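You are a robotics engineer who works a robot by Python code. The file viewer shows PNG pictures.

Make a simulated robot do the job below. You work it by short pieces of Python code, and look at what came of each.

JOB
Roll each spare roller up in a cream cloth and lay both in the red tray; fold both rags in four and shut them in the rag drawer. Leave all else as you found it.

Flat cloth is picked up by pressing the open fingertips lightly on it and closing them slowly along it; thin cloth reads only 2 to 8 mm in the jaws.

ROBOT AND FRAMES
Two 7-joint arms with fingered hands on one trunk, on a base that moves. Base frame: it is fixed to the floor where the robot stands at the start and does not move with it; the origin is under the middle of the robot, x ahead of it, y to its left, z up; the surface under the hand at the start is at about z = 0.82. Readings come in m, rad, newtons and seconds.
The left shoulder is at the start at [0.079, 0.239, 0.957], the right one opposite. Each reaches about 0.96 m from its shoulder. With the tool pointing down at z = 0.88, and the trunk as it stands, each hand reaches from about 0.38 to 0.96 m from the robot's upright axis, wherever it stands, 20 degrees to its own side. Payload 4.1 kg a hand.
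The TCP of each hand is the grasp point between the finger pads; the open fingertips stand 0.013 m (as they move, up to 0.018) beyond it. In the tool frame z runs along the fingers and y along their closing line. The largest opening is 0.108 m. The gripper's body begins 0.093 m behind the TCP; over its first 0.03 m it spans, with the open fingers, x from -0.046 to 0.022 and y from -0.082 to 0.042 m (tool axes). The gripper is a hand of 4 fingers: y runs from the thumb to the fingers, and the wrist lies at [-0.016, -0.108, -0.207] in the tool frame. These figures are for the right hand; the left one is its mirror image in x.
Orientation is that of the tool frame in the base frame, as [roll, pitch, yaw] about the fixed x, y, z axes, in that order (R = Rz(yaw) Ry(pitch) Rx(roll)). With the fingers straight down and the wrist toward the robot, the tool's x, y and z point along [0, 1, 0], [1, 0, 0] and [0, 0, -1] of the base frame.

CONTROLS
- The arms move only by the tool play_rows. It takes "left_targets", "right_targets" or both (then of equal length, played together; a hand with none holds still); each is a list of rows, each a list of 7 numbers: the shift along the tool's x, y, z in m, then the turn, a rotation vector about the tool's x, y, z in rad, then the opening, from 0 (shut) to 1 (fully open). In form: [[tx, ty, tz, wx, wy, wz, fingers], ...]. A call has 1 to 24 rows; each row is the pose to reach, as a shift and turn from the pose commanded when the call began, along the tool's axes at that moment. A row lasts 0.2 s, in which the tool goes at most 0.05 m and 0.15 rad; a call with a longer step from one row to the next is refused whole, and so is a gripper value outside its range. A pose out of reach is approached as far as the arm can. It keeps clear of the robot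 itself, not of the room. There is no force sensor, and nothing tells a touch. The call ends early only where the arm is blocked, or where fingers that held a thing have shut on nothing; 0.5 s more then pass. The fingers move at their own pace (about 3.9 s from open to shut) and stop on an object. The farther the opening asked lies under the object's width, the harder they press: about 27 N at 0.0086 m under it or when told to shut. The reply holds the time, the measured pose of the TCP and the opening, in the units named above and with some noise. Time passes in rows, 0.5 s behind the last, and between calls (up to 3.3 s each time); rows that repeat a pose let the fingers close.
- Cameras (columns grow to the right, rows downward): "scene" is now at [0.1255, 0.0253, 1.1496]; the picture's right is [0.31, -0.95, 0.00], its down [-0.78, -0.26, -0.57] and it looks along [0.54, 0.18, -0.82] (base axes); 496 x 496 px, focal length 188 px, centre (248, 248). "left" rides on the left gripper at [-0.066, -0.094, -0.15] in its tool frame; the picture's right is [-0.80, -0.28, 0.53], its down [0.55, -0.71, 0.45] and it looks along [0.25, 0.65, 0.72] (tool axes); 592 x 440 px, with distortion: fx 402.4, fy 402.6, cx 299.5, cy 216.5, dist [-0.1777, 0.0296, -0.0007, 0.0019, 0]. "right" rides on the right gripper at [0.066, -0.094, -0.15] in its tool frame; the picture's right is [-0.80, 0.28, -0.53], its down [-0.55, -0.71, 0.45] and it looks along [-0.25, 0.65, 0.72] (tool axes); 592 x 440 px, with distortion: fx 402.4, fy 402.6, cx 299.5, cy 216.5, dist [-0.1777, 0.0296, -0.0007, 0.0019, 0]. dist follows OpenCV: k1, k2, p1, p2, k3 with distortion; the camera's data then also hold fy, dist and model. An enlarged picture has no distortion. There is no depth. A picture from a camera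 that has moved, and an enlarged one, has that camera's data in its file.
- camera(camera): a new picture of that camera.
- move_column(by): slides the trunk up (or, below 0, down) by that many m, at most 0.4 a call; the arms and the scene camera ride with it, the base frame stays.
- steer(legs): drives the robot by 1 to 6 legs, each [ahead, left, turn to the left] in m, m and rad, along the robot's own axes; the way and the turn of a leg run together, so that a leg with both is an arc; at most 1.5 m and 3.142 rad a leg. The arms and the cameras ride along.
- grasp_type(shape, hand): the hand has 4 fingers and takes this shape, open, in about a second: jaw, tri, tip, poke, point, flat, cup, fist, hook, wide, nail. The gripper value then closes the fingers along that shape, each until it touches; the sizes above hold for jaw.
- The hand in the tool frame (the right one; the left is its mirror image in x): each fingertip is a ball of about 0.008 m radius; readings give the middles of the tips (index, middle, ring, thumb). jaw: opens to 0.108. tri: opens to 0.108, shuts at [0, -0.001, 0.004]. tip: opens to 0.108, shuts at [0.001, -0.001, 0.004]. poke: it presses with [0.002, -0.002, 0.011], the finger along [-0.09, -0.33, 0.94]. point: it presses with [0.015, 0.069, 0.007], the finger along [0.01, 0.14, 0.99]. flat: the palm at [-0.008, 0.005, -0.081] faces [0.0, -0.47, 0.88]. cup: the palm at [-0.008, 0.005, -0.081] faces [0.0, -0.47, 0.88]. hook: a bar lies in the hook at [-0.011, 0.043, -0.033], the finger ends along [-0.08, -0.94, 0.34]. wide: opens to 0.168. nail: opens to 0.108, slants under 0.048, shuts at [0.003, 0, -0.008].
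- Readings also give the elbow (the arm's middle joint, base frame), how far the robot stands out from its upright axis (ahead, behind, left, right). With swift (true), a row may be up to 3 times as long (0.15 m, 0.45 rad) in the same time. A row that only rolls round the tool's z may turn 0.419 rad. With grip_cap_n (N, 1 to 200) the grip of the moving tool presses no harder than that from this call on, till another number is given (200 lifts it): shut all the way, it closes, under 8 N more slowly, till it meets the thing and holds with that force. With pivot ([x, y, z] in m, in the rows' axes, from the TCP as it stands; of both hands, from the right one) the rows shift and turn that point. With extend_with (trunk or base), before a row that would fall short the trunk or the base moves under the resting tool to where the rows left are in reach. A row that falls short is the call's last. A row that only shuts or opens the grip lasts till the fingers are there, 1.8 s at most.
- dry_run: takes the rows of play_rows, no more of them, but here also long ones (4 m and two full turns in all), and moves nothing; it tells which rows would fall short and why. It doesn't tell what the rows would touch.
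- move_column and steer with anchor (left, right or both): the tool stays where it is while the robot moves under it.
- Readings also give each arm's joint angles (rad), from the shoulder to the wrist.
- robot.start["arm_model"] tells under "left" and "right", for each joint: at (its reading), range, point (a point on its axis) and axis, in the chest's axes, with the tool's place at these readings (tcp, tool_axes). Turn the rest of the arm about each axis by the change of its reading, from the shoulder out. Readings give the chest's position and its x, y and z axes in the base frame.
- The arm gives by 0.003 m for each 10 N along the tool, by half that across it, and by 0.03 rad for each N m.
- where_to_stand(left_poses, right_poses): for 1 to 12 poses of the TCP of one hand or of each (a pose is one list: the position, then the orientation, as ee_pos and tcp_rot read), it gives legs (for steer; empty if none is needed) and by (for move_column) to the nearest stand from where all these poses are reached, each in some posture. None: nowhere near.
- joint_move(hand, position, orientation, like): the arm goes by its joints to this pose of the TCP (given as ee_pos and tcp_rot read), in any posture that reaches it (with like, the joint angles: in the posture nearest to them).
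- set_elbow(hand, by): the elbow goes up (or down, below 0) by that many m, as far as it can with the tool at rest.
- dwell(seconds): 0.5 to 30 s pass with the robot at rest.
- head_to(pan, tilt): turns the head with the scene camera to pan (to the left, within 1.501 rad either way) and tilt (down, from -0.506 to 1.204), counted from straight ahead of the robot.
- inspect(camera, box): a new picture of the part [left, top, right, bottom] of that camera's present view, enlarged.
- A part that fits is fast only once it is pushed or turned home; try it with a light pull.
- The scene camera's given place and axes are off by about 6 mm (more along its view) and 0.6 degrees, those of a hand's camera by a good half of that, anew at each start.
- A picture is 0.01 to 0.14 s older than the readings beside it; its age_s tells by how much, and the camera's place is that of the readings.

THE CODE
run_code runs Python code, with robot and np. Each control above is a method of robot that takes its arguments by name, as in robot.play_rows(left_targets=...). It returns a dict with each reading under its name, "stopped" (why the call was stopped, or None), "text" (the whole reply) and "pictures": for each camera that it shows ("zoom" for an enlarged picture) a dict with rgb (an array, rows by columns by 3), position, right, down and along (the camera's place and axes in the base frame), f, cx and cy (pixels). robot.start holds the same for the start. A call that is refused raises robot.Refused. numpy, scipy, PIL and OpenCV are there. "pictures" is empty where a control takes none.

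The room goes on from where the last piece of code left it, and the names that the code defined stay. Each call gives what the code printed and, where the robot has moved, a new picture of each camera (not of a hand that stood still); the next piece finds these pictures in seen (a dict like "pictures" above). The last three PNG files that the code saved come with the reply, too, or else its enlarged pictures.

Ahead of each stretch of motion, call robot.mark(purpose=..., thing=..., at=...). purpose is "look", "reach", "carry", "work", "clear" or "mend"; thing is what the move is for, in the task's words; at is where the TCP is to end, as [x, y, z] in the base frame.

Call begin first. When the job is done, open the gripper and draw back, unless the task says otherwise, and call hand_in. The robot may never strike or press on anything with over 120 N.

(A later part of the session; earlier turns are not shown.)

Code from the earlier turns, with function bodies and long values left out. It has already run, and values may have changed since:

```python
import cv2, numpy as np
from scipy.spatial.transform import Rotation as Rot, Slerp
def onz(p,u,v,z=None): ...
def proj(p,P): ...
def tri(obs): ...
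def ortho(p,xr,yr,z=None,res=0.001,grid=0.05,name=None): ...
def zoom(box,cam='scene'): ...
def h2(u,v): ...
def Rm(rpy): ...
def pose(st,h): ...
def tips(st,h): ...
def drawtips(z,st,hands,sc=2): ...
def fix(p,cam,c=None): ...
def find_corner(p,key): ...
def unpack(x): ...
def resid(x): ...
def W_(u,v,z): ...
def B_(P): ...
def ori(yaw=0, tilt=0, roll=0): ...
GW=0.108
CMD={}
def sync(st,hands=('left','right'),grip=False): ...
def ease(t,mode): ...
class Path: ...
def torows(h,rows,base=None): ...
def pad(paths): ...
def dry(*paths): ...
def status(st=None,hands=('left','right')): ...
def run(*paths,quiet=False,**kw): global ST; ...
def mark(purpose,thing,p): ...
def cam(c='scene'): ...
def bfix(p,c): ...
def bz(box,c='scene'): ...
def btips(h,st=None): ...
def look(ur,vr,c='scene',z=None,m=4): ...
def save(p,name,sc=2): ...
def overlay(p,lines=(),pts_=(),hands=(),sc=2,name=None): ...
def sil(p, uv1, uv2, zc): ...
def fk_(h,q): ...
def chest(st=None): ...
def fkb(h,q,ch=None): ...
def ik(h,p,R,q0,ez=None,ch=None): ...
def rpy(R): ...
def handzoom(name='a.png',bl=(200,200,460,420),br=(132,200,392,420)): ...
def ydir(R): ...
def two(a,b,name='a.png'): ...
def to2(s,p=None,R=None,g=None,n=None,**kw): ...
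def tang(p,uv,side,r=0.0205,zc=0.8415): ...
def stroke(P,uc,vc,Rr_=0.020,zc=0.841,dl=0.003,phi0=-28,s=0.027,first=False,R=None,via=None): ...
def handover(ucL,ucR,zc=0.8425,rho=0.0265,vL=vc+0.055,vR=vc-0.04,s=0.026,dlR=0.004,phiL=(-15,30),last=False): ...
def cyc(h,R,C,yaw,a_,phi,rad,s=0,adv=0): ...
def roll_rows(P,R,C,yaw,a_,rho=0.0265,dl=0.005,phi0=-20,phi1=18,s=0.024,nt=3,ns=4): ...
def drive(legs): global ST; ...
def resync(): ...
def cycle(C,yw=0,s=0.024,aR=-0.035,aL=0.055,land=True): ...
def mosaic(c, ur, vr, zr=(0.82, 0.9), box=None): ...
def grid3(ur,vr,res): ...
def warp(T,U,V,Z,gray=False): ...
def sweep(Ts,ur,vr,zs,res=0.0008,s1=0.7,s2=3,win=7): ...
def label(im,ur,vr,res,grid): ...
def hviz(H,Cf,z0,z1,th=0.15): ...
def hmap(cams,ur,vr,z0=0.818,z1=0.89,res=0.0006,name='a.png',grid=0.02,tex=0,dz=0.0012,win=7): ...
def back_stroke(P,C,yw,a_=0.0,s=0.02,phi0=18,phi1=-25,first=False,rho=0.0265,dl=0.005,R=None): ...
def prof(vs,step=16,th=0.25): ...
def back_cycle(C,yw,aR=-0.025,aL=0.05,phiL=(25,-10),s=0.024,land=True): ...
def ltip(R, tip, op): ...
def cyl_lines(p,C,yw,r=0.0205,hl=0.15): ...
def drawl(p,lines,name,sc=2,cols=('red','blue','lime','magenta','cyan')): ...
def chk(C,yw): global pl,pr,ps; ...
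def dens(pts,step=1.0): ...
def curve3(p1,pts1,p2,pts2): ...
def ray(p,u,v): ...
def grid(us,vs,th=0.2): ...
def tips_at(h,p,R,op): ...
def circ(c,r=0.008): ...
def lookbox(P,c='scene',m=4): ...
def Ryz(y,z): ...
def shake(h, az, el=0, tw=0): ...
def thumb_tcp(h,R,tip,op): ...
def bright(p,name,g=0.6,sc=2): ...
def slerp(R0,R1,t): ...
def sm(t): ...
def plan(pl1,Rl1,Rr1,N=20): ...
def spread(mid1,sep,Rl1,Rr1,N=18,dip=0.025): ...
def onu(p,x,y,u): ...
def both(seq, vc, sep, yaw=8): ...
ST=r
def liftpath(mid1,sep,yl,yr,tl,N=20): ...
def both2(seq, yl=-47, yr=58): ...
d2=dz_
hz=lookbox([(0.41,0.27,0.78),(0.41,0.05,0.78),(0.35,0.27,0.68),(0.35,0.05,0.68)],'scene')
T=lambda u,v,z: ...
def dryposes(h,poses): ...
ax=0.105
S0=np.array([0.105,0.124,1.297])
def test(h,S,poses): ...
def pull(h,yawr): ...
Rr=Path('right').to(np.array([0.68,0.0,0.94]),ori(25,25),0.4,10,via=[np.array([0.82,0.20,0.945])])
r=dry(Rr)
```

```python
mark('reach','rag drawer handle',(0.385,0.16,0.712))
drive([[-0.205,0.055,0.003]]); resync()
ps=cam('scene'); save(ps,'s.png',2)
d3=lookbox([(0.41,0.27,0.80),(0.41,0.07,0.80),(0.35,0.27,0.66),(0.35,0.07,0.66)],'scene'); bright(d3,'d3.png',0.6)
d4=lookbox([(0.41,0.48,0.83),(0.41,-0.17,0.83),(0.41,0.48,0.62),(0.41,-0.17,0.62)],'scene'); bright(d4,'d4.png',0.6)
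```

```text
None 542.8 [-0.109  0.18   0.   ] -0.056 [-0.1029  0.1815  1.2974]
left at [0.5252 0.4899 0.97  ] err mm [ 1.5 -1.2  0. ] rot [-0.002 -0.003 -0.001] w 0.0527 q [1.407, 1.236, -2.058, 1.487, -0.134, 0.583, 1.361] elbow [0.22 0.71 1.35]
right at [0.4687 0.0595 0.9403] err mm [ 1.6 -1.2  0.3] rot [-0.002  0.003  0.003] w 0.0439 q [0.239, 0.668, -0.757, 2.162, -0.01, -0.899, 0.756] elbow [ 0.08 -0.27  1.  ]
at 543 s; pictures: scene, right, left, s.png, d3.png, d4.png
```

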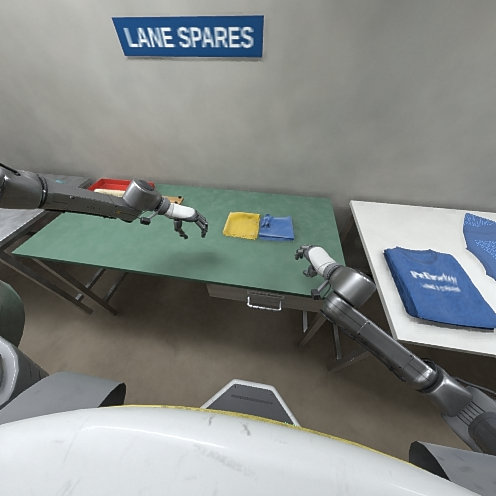

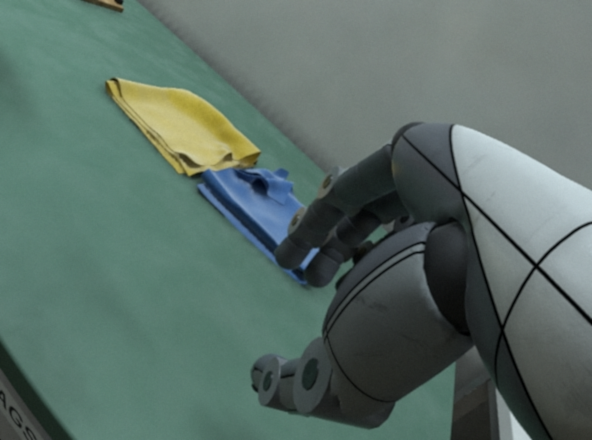

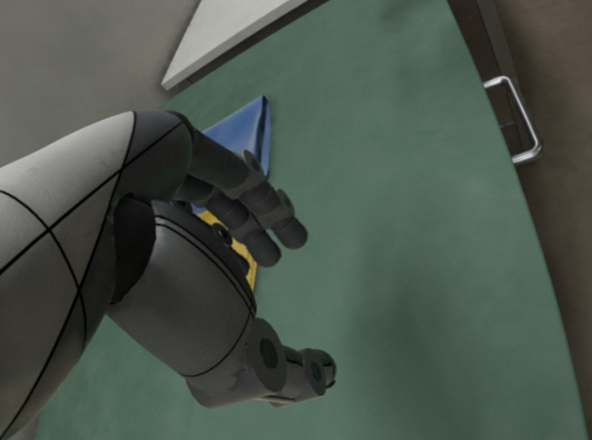

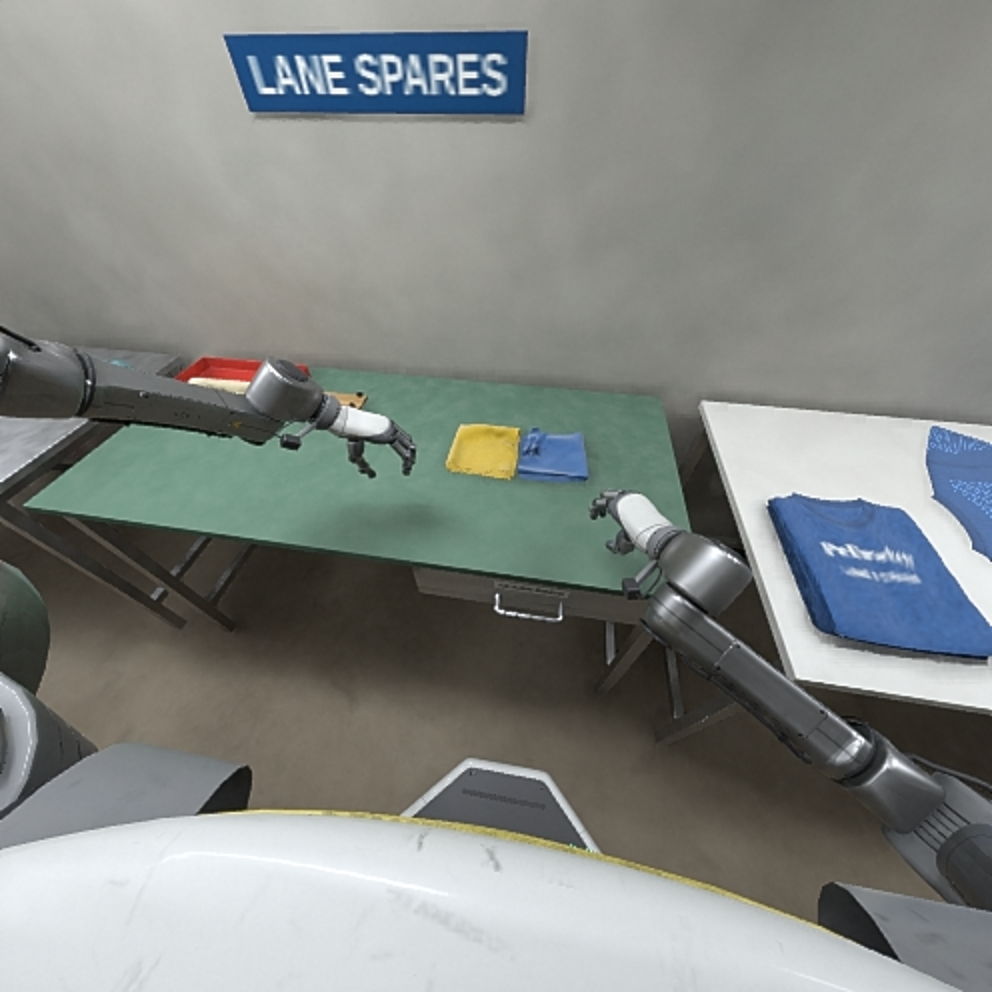

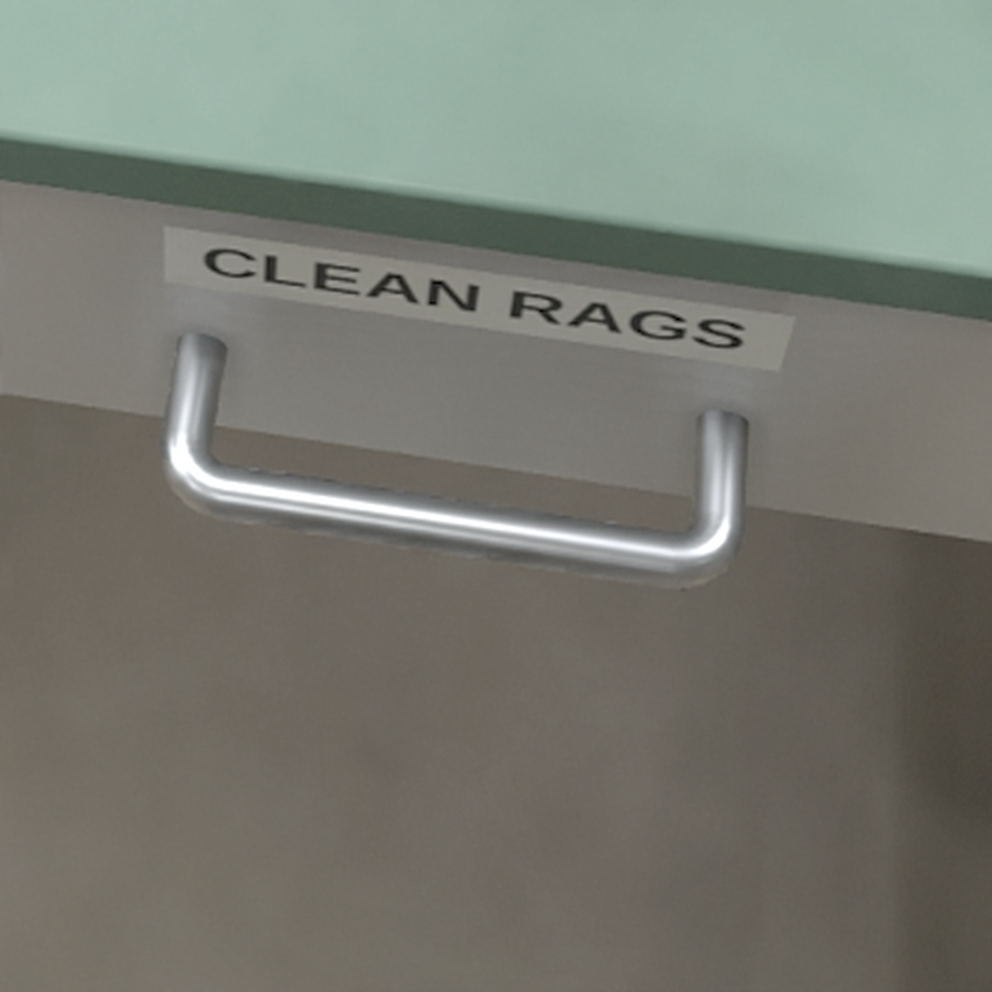

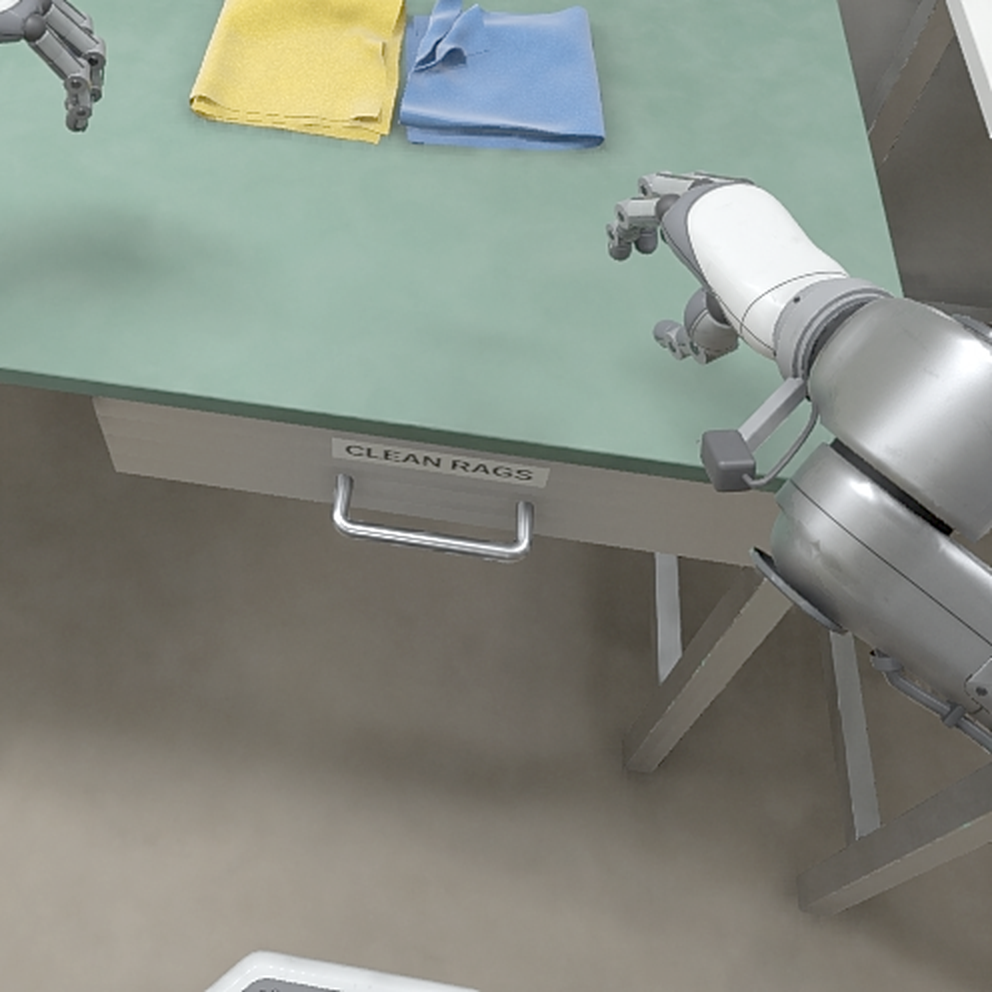

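```python
zl=lookbox([(0.43,0.27,0.72),(0.43,0.08,0.72),(0.35,0.27,0.72),(0.35,0.08,0.72)],'left'); bright(zl,'l.png',0.6)
def lineplane(p,a,b):
    o,d1=ray(p,*h2(*a)); _,d2=ray(p,*h2(*b)); n=np.cross(d1,d2); n/=np.linalg.norm(n); return n,n@o
print('bar L',tri([(hz,*h2(165,442)),(d3,*h2(197,482))]))
print('bar R',tri([(hz,*h2(672,528)),(d3,*h2(710,550))]))
print('label TL',tri([(hz,*h2(118,214)),(d3,*h2(163,227))]),'BL',tri([(hz,*h2(131,250)),(d3,*h2(165,282))]),'BR',tri([(hz,*h2(735,349)),(d3,*h2(779,371))]))
print('front LL',tri([(d2,*h2(102,443)),(d4,*h2(116,470))]))
```

```text
bar L (array([0.3825, 0.243 , 0.712 ]), [4.8951651428612956e-05, 4.895165142856879e-05])
bar R (array([0.3822, 0.1086, 0.7185]), [0.0007372977531085193, 0.0007372977531085553])
label TL (array([0.4196, 0.2579, 0.7774]), [3.3836856721544975e-06, 3.3836856723054727e-06]) BL (array([0.4179, 0.257 , 0.7511]), [0.00017527626119848925, 0.00017527626119857889]) BR (array([0.4187, 0.0973, 0.7502]), [0.00020124842520618903, 0.00020124842520617873])
front LL (array([0.4206, 0.4413, 0.6676]), [0.00019328737197401306, 0.0001932873719740415])
at 543 s; pictures: l.png
```

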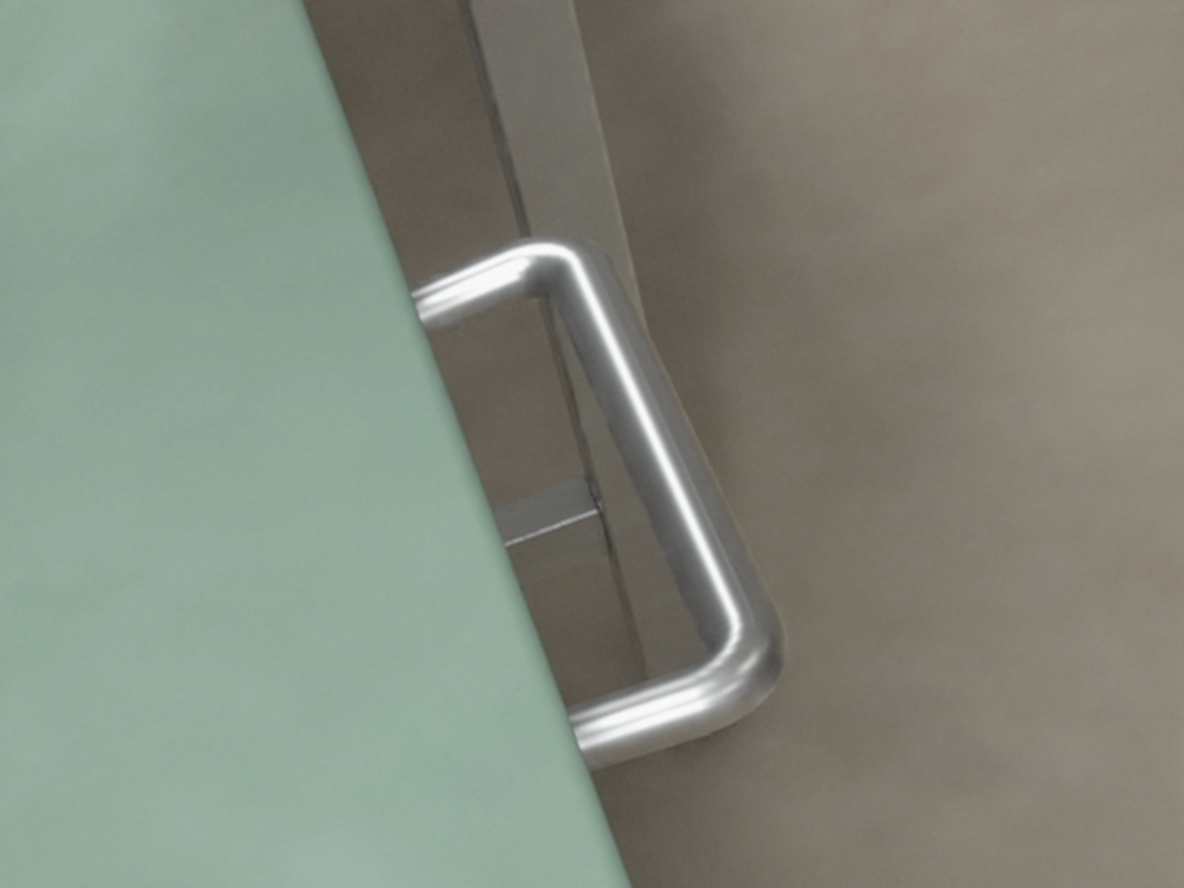

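```python
planes=[lineplane(hz,(260,468),(600,527)),lineplane(d3,(290,501),(630,553)),lineplane(zl,(608,335),(720,585))]
for v in (0.13,0.176,0.22):
    A_=np.array([[n[0],n[2]] for n,c in planes]); b_=np.array([c-n[1]*v for n,c in planes])
    print(v,np.linalg.lstsq(A_,b_,rcond=None)[0],np.linalg.solve(A_[:2],b_[:2]),np.linalg.solve(A_[1:],b_[1:]))
print('corners',tri([(d3,*h2(197,482)),(zl,*h2(738,678))]),tri([(d3,*h2(710,550)),(zl,*h2(566,268))]))
print('mounts',onu(d3,*h2(203,345),0.42),onu(d3,*h2(723,420),0.42))
print('bench edge top/bottom',onz(d3,*h2(500,205),0.821),onu(d3,*h2(500,250),0.415))
S0=np.array([-0.109,0.18,1.297])
for tl in (30,40):
    Rh=ori(0,tl)
    P=[((0.36,0.12,0.87),ori(10,tl)),((0.35,0.17,0.77),Rh),((0.385,0.17,0.712),Rh)]+[((u,0.17,0.712),Rh) for u in (0.33,0.28,0.24,0.21,0.18,0.15,0.13,0.11,0.09)]
    print(tl,test('right',S0,P))
```

```text
0.13 [0.3802 0.714 ] [0.3801 0.7145] [0.3803 0.714 ]
0.176 [0.3801 0.7142] [0.38   0.7147] [0.3802 0.7142]
0.22 [0.3801 0.7144] [0.3799 0.7149] [0.3801 0.7144]
corners (array([0.383 , 0.2428, 0.7118]), [0.0004820813540553984, 0.00048208135405546635]) (array([0.3834, 0.1094, 0.7134]), [0.0012846859493389788, 0.001284685949338976])
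mounts [0.42   0.2472 0.7145] [0.42   0.1074 0.7157]
bench edge top/bottom [0.415  0.1744 0.821 ] [0.415  0.1727 0.7991]
30 right hand would fall short: row 12 (row 12: the arm would meet the robot's body; short by 0.01 m and 0.0 rad; the last pose is in reach with the trunk moved by 0.1 m; with extend_with the robot looks for a place from which the rows are in reach)
40 right hand would fall short: row 12 (row 12: the arm would meet the robot's body; short by 0.02 m and 0.0 rad; no clear posture reaches the last pose from here; it does with the base 0.0 m ahead and 0.1 to the left; it does with the tool turned by [0.017, 0.262, 0.0] rad about the base axes; with extend_with the robot looks for
at 543 s; pictures: scene
```

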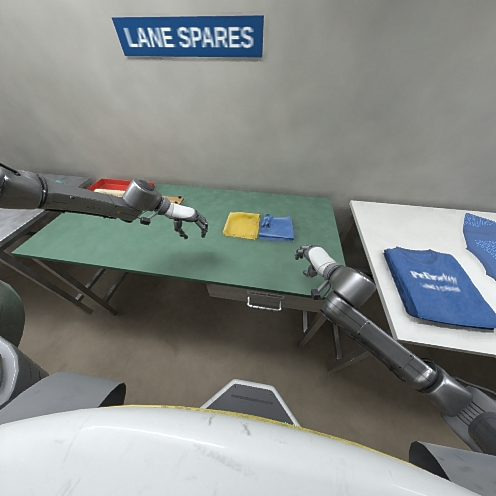

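```python
Rh=ori(0,35); zt=Rh[:,2]; bar=np.array([0.380,0.180,0.714])
pG=bar+zt*0.004; gH=0.033/GW
Rr=Path('right').to(pG-zt*0.035,Rh,gH,13,via=[np.array([0.375,0.115,0.895]),np.array([0.335,0.17,0.80])])
for p,R,g in Rr.rows: 
    t=tips_at('right',p,R,g*GW); print(p.round(3),t[:3,0].max().round(3),t[:3,2].min().round(3))
r=dry(Rr)
```

```text
[0.459 0.066 0.935] 0.494 0.943
[0.446 0.073 0.927] 0.481 0.936
[0.432 0.083 0.917] 0.465 0.926
[0.416 0.095 0.905] 0.448 0.914
[0.4   0.107 0.889] 0.431 0.898
[0.385 0.121 0.871] 0.415 0.88
[0.373 0.134 0.851] 0.401 0.86
[0.363 0.146 0.829] 0.39 0.839
[0.357 0.157 0.807] 0.382 0.817
[0.354 0.166 0.786] 0.379 0.796
[0.355 0.173 0.767] 0.379 0.777
[0.358 0.178 0.751] 0.381 0.761
[0.362 0.18  0.739] 0.385 0.75
13 rows; every row is in reach
right fingertips at the last pose, as now bent (base frame): [[0.4, 0.165, 0.753], [0.398, 0.146, 0.753], [0.396, 0.128, 0.757], [0.35, 0.157, 0.72]]
at 543 s; pictures: scene
```

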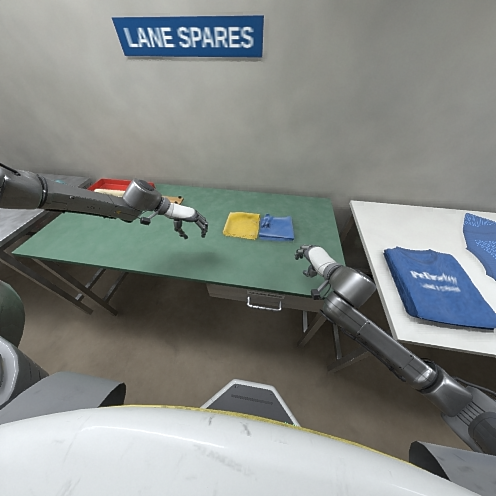

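```python
mark('reach','rag drawer handle',pG); run(Rr)
pr=cam('right'); 
drawl(pr,[[(0.380,0.107,0.714),(0.380,0.247,0.714)],[(0.42,0.247,0.714),(0.380,0.247,0.714)]],'r.png',2); print(btips('right'))
zl=lookbox([(0.43,0.27,0.72),(0.43,0.08,0.72),(0.32,0.27,0.72),(0.32,0.08,0.80)],'left'); bright(zl,'l.png',0.6)
```

```text
NOTE: ["right joints allow a turn about the tool's z of: [0.698, -3.316]"]
t 545.8 chest z 1.2972
right at [0.3621 0.1809 0.7406] err mm [-0.1  0.9  1.2] rot [ 0.003 -0.002  0.002] w 0.0343 q [-0.099, 0.14, -0.923, 1.44, -1.408, -0.857, 1.71] elbow [-0.06 -0.09  0.92]
[[0.3843 0.1902 0.7518]
 [0.3852 0.1704 0.7513]
 [0.3831 0.1539 0.7537]
 [0.3429 0.1795 0.7235]]
at 546 s; pictures: scene, right, r.png, l.png
```

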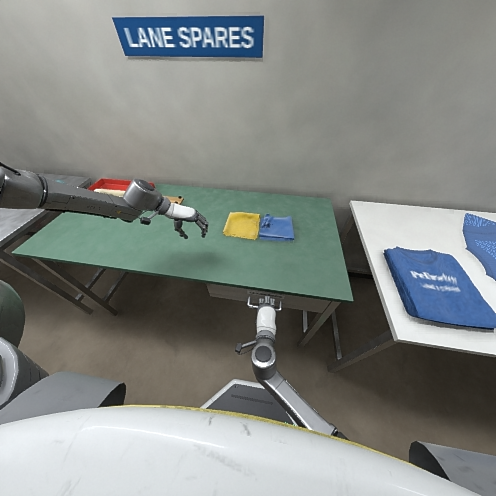

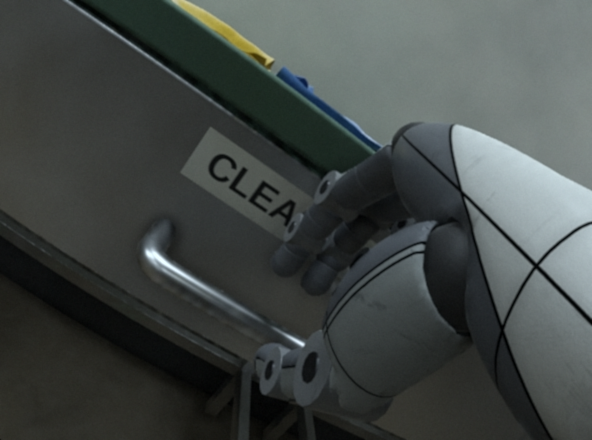

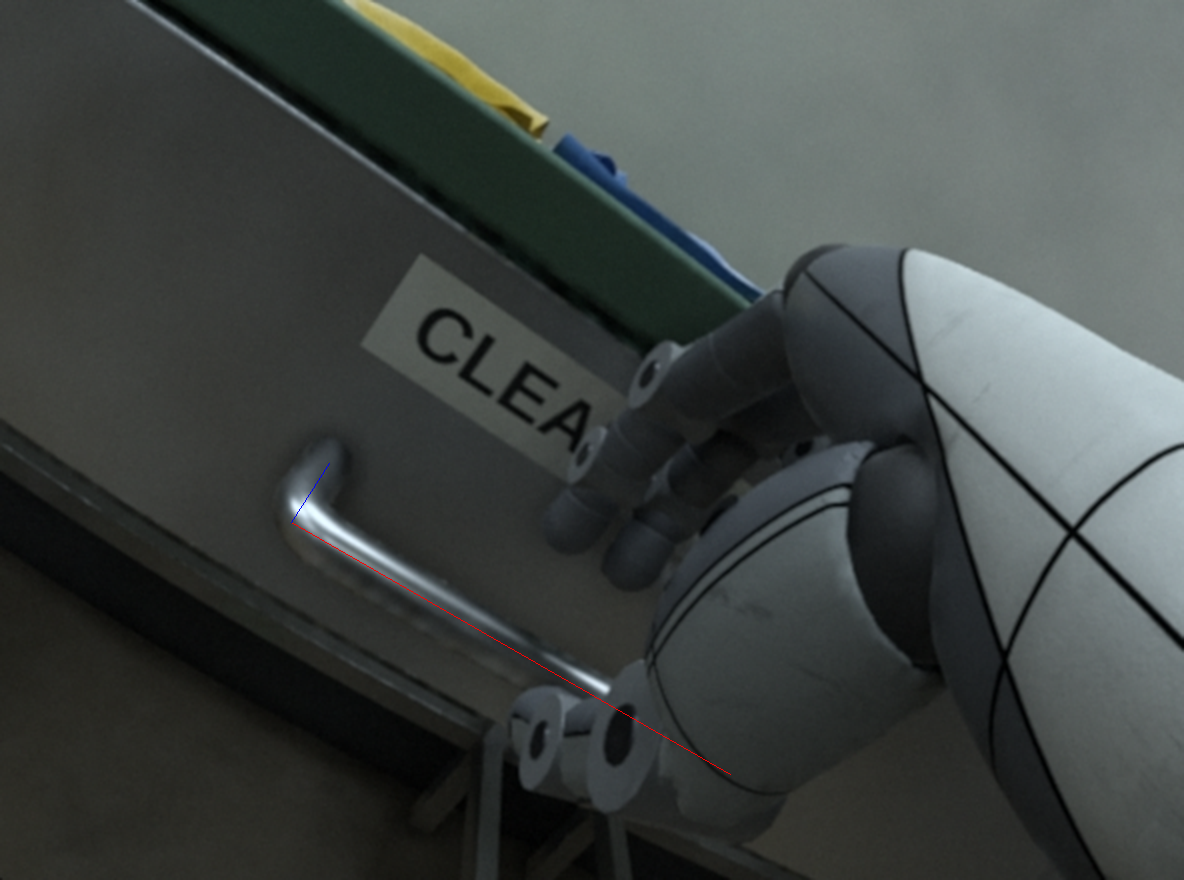

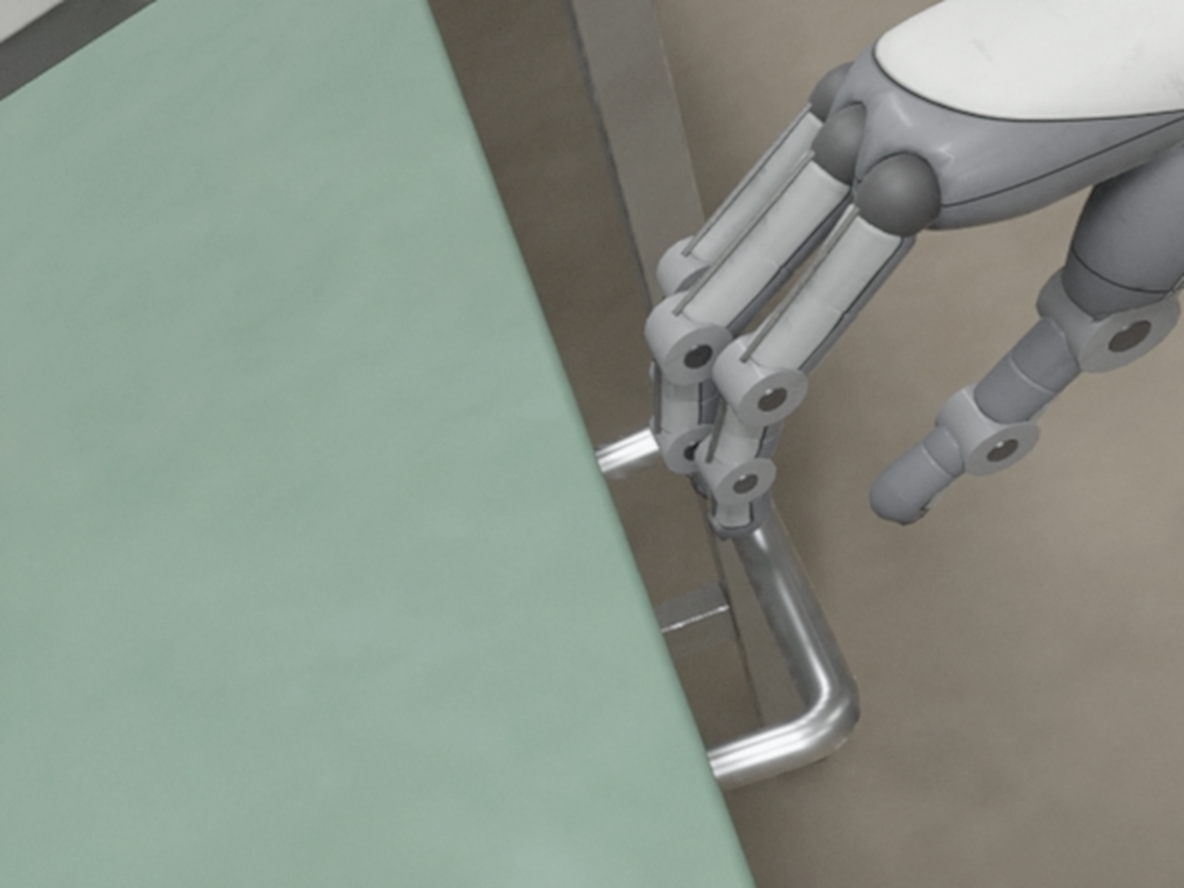

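```python
Rr=Path('right').to(pG,Rh,gH,4).to(pG,Rh,0.0,5,e='lin').hold(1)
mark('reach','rag drawer handle',pG); ok=run(Rr,grip_cap_n=22); print(btips('right'))
if ok and ST['right_grip_width']>0.006:
    Rr=Path('right').to(pG+[-0.18,0,0],Rh,0.0,13); r=dry(Rr)
    if r['text'].startswith('every'):
        mark('work','rag drawer',Rr.rows[-1][0]); run(Rr); print(btips('right'))
d5=lookbox([(0.42,0.48,0.83),(0.42,-0.17,0.83),(0.15,0.48,0.66),(0.15,-0.17,0.66)],'scene'); bright(d5,'d5.png',0.6)
```

```text
NOTE: ["right joints allow a turn about the tool's z of: [0.698, -2.793]"]
t 549.8 chest z 1.2971
right at [0.3829 0.1797 0.7102] err mm [ 0.6 -0.3 -0.5] rot [ 0.001 -0.002  0.002] w 0.0112 q [-0.035, 0.129, -0.916, 1.3, -1.445, -0.84, 1.831] elbow [-0.03 -0.08  0.91]
[[0.3921 0.188  0.7133]
 [0.3932 0.1706 0.7139]
 [0.3914 0.153  0.7167]
 [0.3747 0.1809 0.7036]]
13 rows; every row is in reach
right fingertips at the last pose, as now bent (base frame): [[0.223, 0.175, 0.714], [0.223, 0.157, 0.714], [0.221, 0.14, 0.717], [0.206, 0.169, 0.704]]
NOTE: ["right joints allow a turn about the tool's z of: [0.524, -4.014]"]
t 552.9 chest z 1.2972
right at [0.2037 0.1802 0.7096] err mm [ 1.4  0.2 -1.1] rot [ 0.    -0.004  0.003] w 0.0088 q [-0.325, 0.229, -1.091, 1.459, -1.667, -1.009, 1.932] elbow [-0.15 -0.11  0.93]
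[[0.2129 0.1867 0.7129]
 [0.2141 0.1711 0.7133]
 [0.2144 0.1528 0.7159]
 [0.198  0.1809 0.703 ]]
at 553 s; pictures: scene, right, d5.png
```

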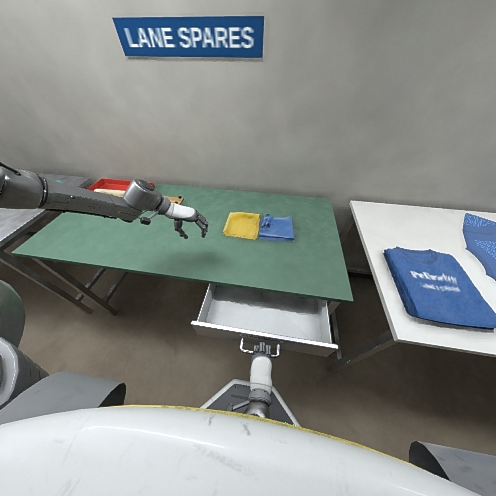

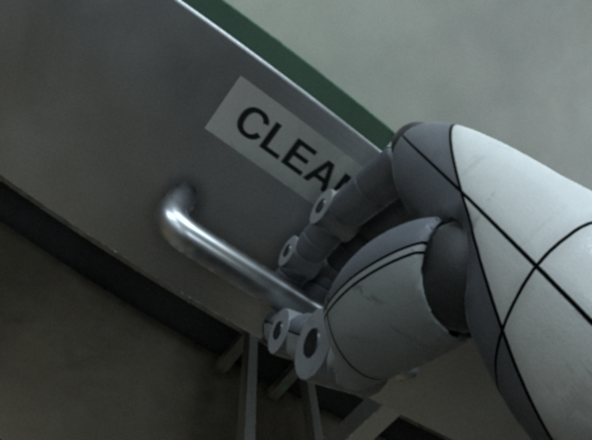

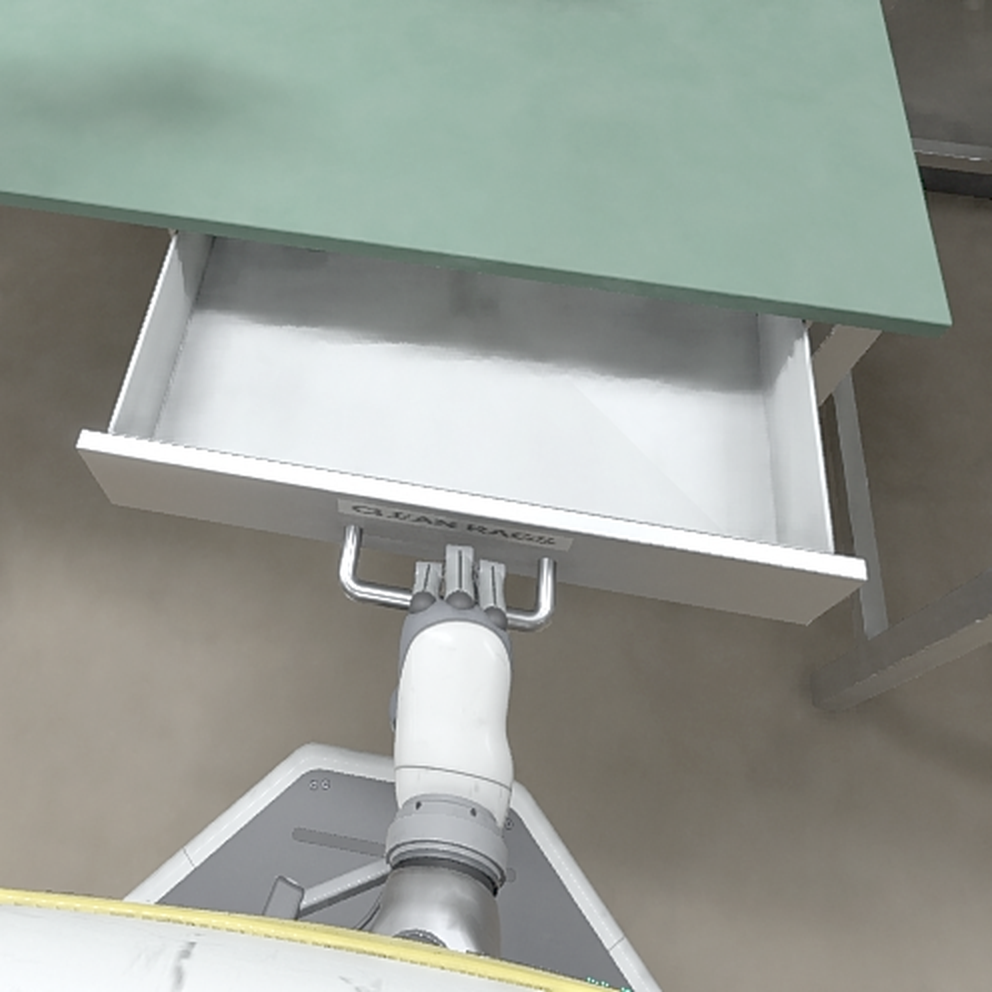

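```python
Rr=Path('right').to(pG+[-0.26,0,0],Rh,0.0,9); r=dry(Rr)
if r['text'].startswith('every'):
    mark('work','rag drawer',Rr.rows[-1][0]); run(Rr); print(btips('right'))
d6=lookbox([(0.45,0.48,0.83),(0.45,-0.17,0.83),(0.1,0.48,0.66),(0.1,-0.17,0.66)],'scene'); bright(d6,'d6.png',0.8)
```

```text
9 rows; every row is in reach
right fingertips at the last pose, as now bent (base frame): [[0.143, 0.179, 0.713], [0.143, 0.162, 0.714], [0.142, 0.144, 0.717], [0.128, 0.174, 0.704]]
NOTE: ["right joints allow a turn about the tool's z of: [0.0, -4.189]"]
t 555.5 chest z 1.2972
right at [0.124  0.1799 0.7091] err mm [ 1.7 -0.1 -1.6] rot [ 0.001 -0.002  0.003] w 0.0085 q [-0.358, 0.29, -1.271, 1.454, -1.681, -1.194, 1.995] elbow [-0.17 -0.13  0.94]
[[0.1318 0.1887 0.7111]
 [0.1343 0.1708 0.7128]
 [0.1337 0.1522 0.7146]
 [0.1183 0.1807 0.7026]]
at 556 s; pictures: scene, right, d6.png
```

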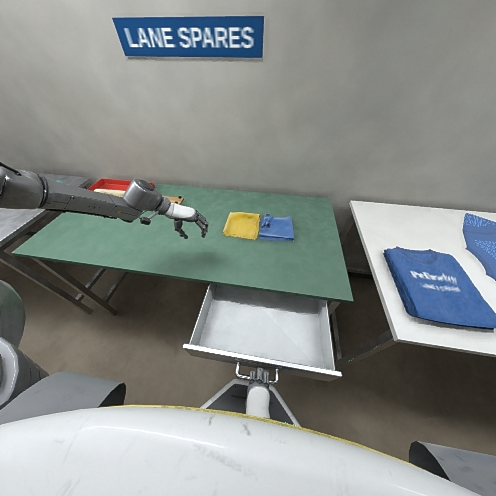

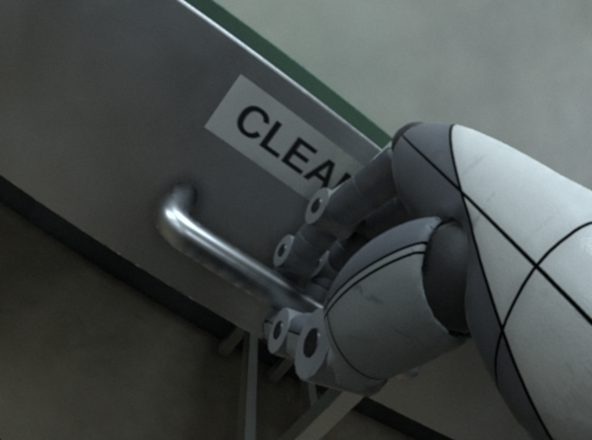

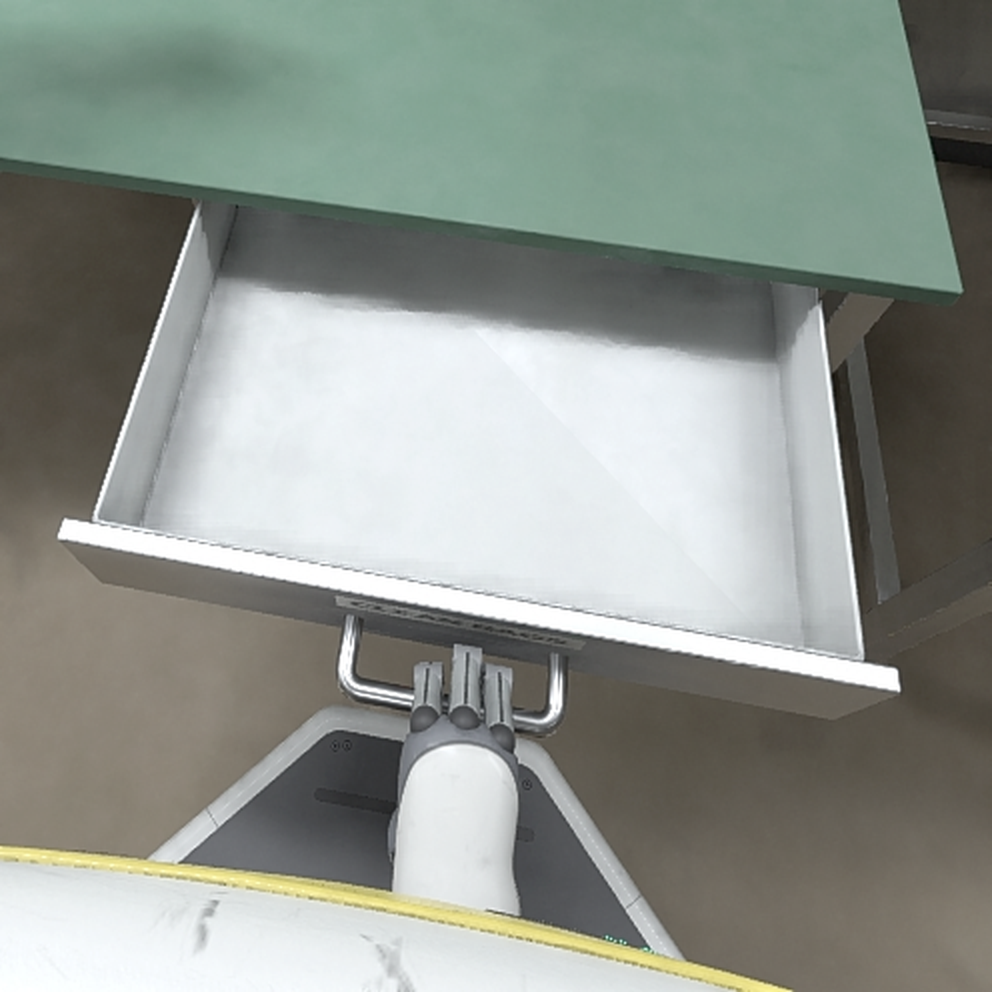

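```python
pl=cam('left'); bright(pl,'l.png',0.7)
print('front top corners',onu(d6,*h2(58,540),0.1612),onu(d6,*h2(900,692),0.1612),'bottom',onu(d6,*h2(101,583),0.1612),onu(d6,*h2(832,718),0.1612))
for z in (0.785,0.79,0.795): print(z,'panel inner',onz(d6,*h2(64,519),z),onz(d6,*h2(897,669),z))
for z in (0.765,0.775,0.785): print(z,'walls',onz(d6,*h2(98,510),z),onz(d6,*h2(196,205),z),onz(d6,*h2(860,655),z),onz(d6,*h2(820,300),z))
for z in (0.67,0.68,0.69): print(z,'floor',onz(d6,*h2(145,520),z),onz(d6,*h2(236,208),z),onz(d6,*h2(801,640),z),onz(d6,*h2(772,290),z))
```

```text
front top corners [0.1612 0.4437 0.7838] [ 0.1612 -0.0863  0.7916] bottom [0.1612 0.4436 0.6599] [ 0.1612 -0.0859  0.668 ]
0.785 panel inner [0.1737 0.4442 0.785 ] [ 0.1743 -0.089   0.785 ]
0.79 panel inner [0.1727 0.4425 0.79  ] [ 0.1732 -0.0871  0.79  ]
0.795 panel inner [0.1717 0.4407 0.795 ] [ 0.1722 -0.0851  0.795 ]
0.765 walls [0.1868 0.4303 0.765 ] [0.4275 0.4339 0.765 ] [ 0.1823 -0.075   0.765 ] [ 0.4235 -0.0772  0.765 ]
0.775 walls [0.1847 0.4271 0.775 ] [0.4221 0.4307 0.775 ] [ 0.1802 -0.0714  0.775 ] [ 0.4181 -0.0736  0.775 ]
0.785 walls [0.1825 0.4239 0.785 ] [0.4167 0.4274 0.785 ] [ 0.1782 -0.0678  0.785 ] [ 0.4128 -0.0699  0.785 ]
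0.67 floor [0.206  0.4225 0.67  ] [0.4816 0.4264 0.67  ] [ 0.2048 -0.0688  0.67  ] [ 0.4771 -0.0705  0.67  ]
0.68 floor [0.2039 0.4197 0.68  ] [0.4761 0.4236 0.68  ] [ 0.2027 -0.0657  0.68  ] [ 0.4717 -0.0673  0.68  ]
0.69 floor [0.2018 0.417  0.69  ] [0.4707 0.4208 0.69  ] [ 0.2006 -0.0625  0.69  ] [ 0.4664 -0.0642  0.69  ]
at 556 s; pictures: l.png
```

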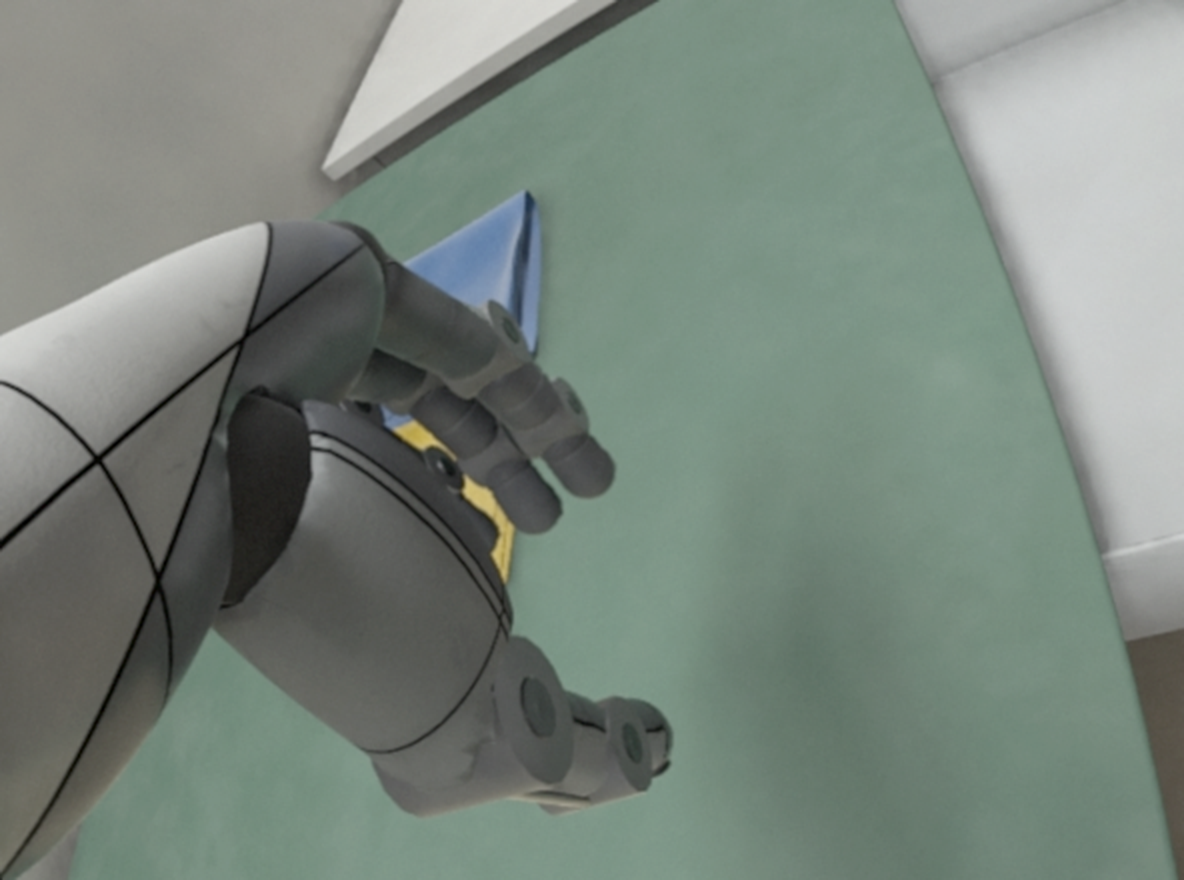

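```python
def cross_u(pa,pb,u):
    A_=np.array([[n[1],n[2]] for n,c in (pa,pb)]); b_=np.array([c-n[0]*u for n,c in (pa,pb)]); return np.linalg.solve(A_,b_)
print('right floor edge (v,z)',cross_u(lineplane(d6,(801,640),(775,330)),lineplane(pl,(945,78),(1125,5)),0.35))
print('left wall top (v,z)',cross_u(lineplane(d6,(98,510),(196,205)),lineplane(pl,(1106,556),(1180,539)),0.39))
print('left wall outer bottom at v .428',[ (lambda o,d: o+d*(0.428-o[1])/d[1])(*ray(pl,*h2(*q))) for q in [(1130,640),(1180,630)]])
```

```text
right floor edge (v,z) [-0.0676  0.6763]
left wall top (v,z) [0.4279 0.7824]
left wall outer bottom at v .428 [array([0.4086, 0.428 , 0.6745]), array([0.384 , 0.428 , 0.6724])]
at 556 s; pictures: none, as the robot has not moved
```

```python
p0=CMD['right'][0].copy()
Rr=Path('right').to(p0+[0.001,0,0],Rh,0.032/GW,5,e='lin')
for p,tl in [((0.118,0.18,0.718),35),((0.111,0.18,0.731),34),((0.106,0.179,0.750),31),((0.105,0.177,0.775),27),((0.108,0.173,0.803),22)]:
    Rr.add(np.array(p),ori(0,tl),0.032/GW)
Rr.to(np.array([0.57,0.06,0.915]),ori(88,4),0.042/GW,16,via=[np.array([0.125,0.15,0.895]),np.array([0.33,0.09,0.93])],e='out')
for p,R,g in Rr.rows[8:]: 
    t=tips_at('right',p,R,g*GW); print(p.round(3),t[:,0].max().round(3),t[:,2].min().round(3))
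r=dry(Rr)
```

```text
[0.105 0.177 0.775] 0.129 0.761
[0.108 0.173 0.803] 0.132 0.791
[0.127 0.161 0.839] 0.153 0.828
[0.159 0.148 0.865] 0.188 0.854
[0.195 0.136 0.882] 0.228 0.871
[0.233 0.125 0.894] 0.268 0.884
[0.271 0.115 0.902] 0.308 0.893
[0.309 0.106 0.909] 0.346 0.9
[0.345 0.098 0.913] 0.382 0.905
[0.379 0.091 0.916] 0.417 0.908
[0.412 0.085 0.917] 0.449 0.91
[0.442 0.079 0.918] 0.479 0.911
[0.47  0.074 0.918] 0.506 0.912
[0.496 0.07  0.918] 0.53 0.912
[0.519 0.067 0.917] 0.551 0.912
[0.539 0.064 0.917] 0.57 0.911
[0.556 0.062 0.916] 0.586 0.911
[0.57  0.06  0.915] 0.599 0.91
26 rows; every row is in reach
right fingertips at the last pose, as now bent (base frame): [[0.564, 0.034, 0.914], [0.584, 0.034, 0.914], [0.601, 0.034, 0.916], [0.571, 0.017, 0.914]]
at 556 s; pictures: scene
```

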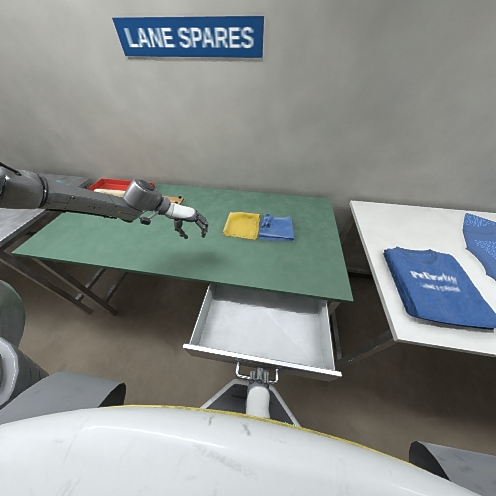

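```python
Rr=Path('right').to(p0+[0.001,0,0],Rh,0.032/GW,5,e='lin')
for p,tl in [((0.118,0.18,0.718),35),((0.111,0.18,0.731),34),((0.106,0.179,0.750),31),((0.105,0.177,0.775),27),((0.108,0.173,0.803),22)]:
    Rr.add(np.array(p),ori(0,tl),0.032/GW)
Rr.to(np.array([0.57,0.06,0.915]),ori(85,5),0.042/GW,14,via=[np.array([0.125,0.15,0.895]),np.array([0.33,0.09,0.93])],e='out')
print(len(Rr.rows))
mark('reach','blue rag',(0.787,0.095,0.83)); run(Rr)
print(ST['stands out'])
```

```text
24
NOTE: ["right joints allow a turn about the tool's z of: [0.349, -2.269]"]
t 562.3 chest z 1.2983
right at [0.5702 0.0605 0.9163] err mm [0.2 0.5 1.3] rot [ 0.001  0.002 -0.003] w 0.0428 q [1.232, 0.84, -1.443, 1.456, 2.098, -0.71, -0.963] elbow [ 0.31 -0.25  1.26]
[0.73, 0.29, 0.61, 0.51]
at 562 s; pictures: scene, right
```

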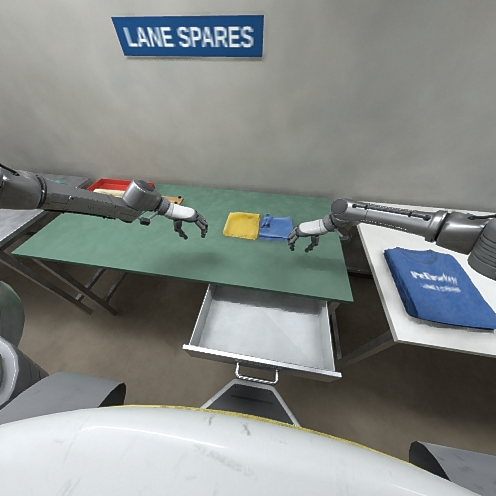

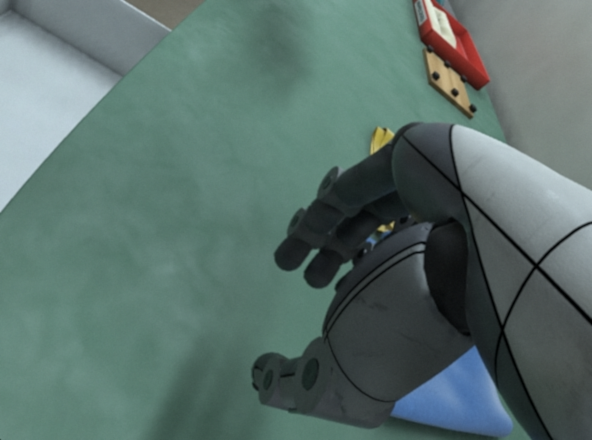

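```python
for ua in (0.04,0.055,0.07):
    S=(ua,0.18,1.297)
    print(ua,test('right',S,[((0.785,0.10,0.87),ori(85,3)),((0.785,0.10,0.83),ori(85,2)),((0.785,0.12,0.83),ori(85,2))]),'|',test('left',S,[((0.772,0.41,0.88),ori(-88,3)),((0.772,0.41,0.83),ori(-88,2)),((0.772,0.39,0.83),ori(-88,2))]))
    ch=(chest()[0]+[ua+0.109,0,0],chest()[1])
    print('   ',ik('right',np.array([0.785,0.11,0.83]),ori(85,2),np.array(ST['right_joint angles']),ch=ch)[0].round(2),ik('left',np.array([0.772,0.41,0.83]),ori(-88,2),np.array(ST['left_joint angles']),ch=ch)[0].round(2))
```

```text
0.04 every row is in reach | every row is in reach
    [ 1.18  0.39 -1.31  0.73  2.08 -0.92 -1.25] [ 1.19  0.51 -2.28  0.4   0.19  1.13  1.08]
0.055 every row is in reach | every row is in reach
    [ 1.17  0.47 -1.37  0.89  2.08 -0.85 -1.17] [ 1.21  0.61 -2.14  0.61  0.04  1.01  1.1 ]
0.07 every row is in reach | every row is in reach
    [ 1.17  0.52 -1.41  1.02  2.07 -0.78 -1.1 ] [ 1.22  0.67 -2.1   0.75 -0.01  0.93  1.11]
at 562 s; pictures: scene
```

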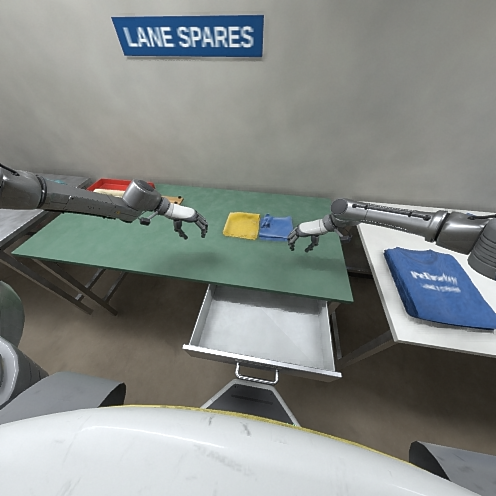

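```python
mark('reach','blue rag and yellow rag',(0.787,0.095,0.83))
drive([[0.168,0.018,-0.003]]); resync()
pl=cam('left'); pr=cam('right')
zs=lookbox([(0.9,0.48,0.82),(0.9,0.0,0.82),(0.66,0.48,0.82),(0.66,0.0,0.82)],'scene'); save(zs,'z.png',2)
bright(pl,'l.png',0.75); bright(pr,'r.png',0.75)
```

```text
None 564.7 [0.0588 0.1983 0.    ] -0.055 [0.0635 0.2007 1.2982]
left at [0.6907 0.5073 0.9709] err mm [-1.8 -1.6  1.6] rot [-0.    -0.    -0.004] w 0.0527 q [1.407, 1.239, -2.058, 1.496, -0.138, 0.578, 1.36] elbow [0.39 0.73 1.35]
right at [0.7348 0.0773 0.9167] err mm [-3.  -1.7  1.7] rot [ 0.   -0.   -0.01] w 0.0428 q [1.234, 0.841, -1.447, 1.461, 2.093, -0.707, -0.958] elbow [ 0.48 -0.23  1.26]
at 565 s; pictures: scene, right, left, z.png, l.png, r.png
```

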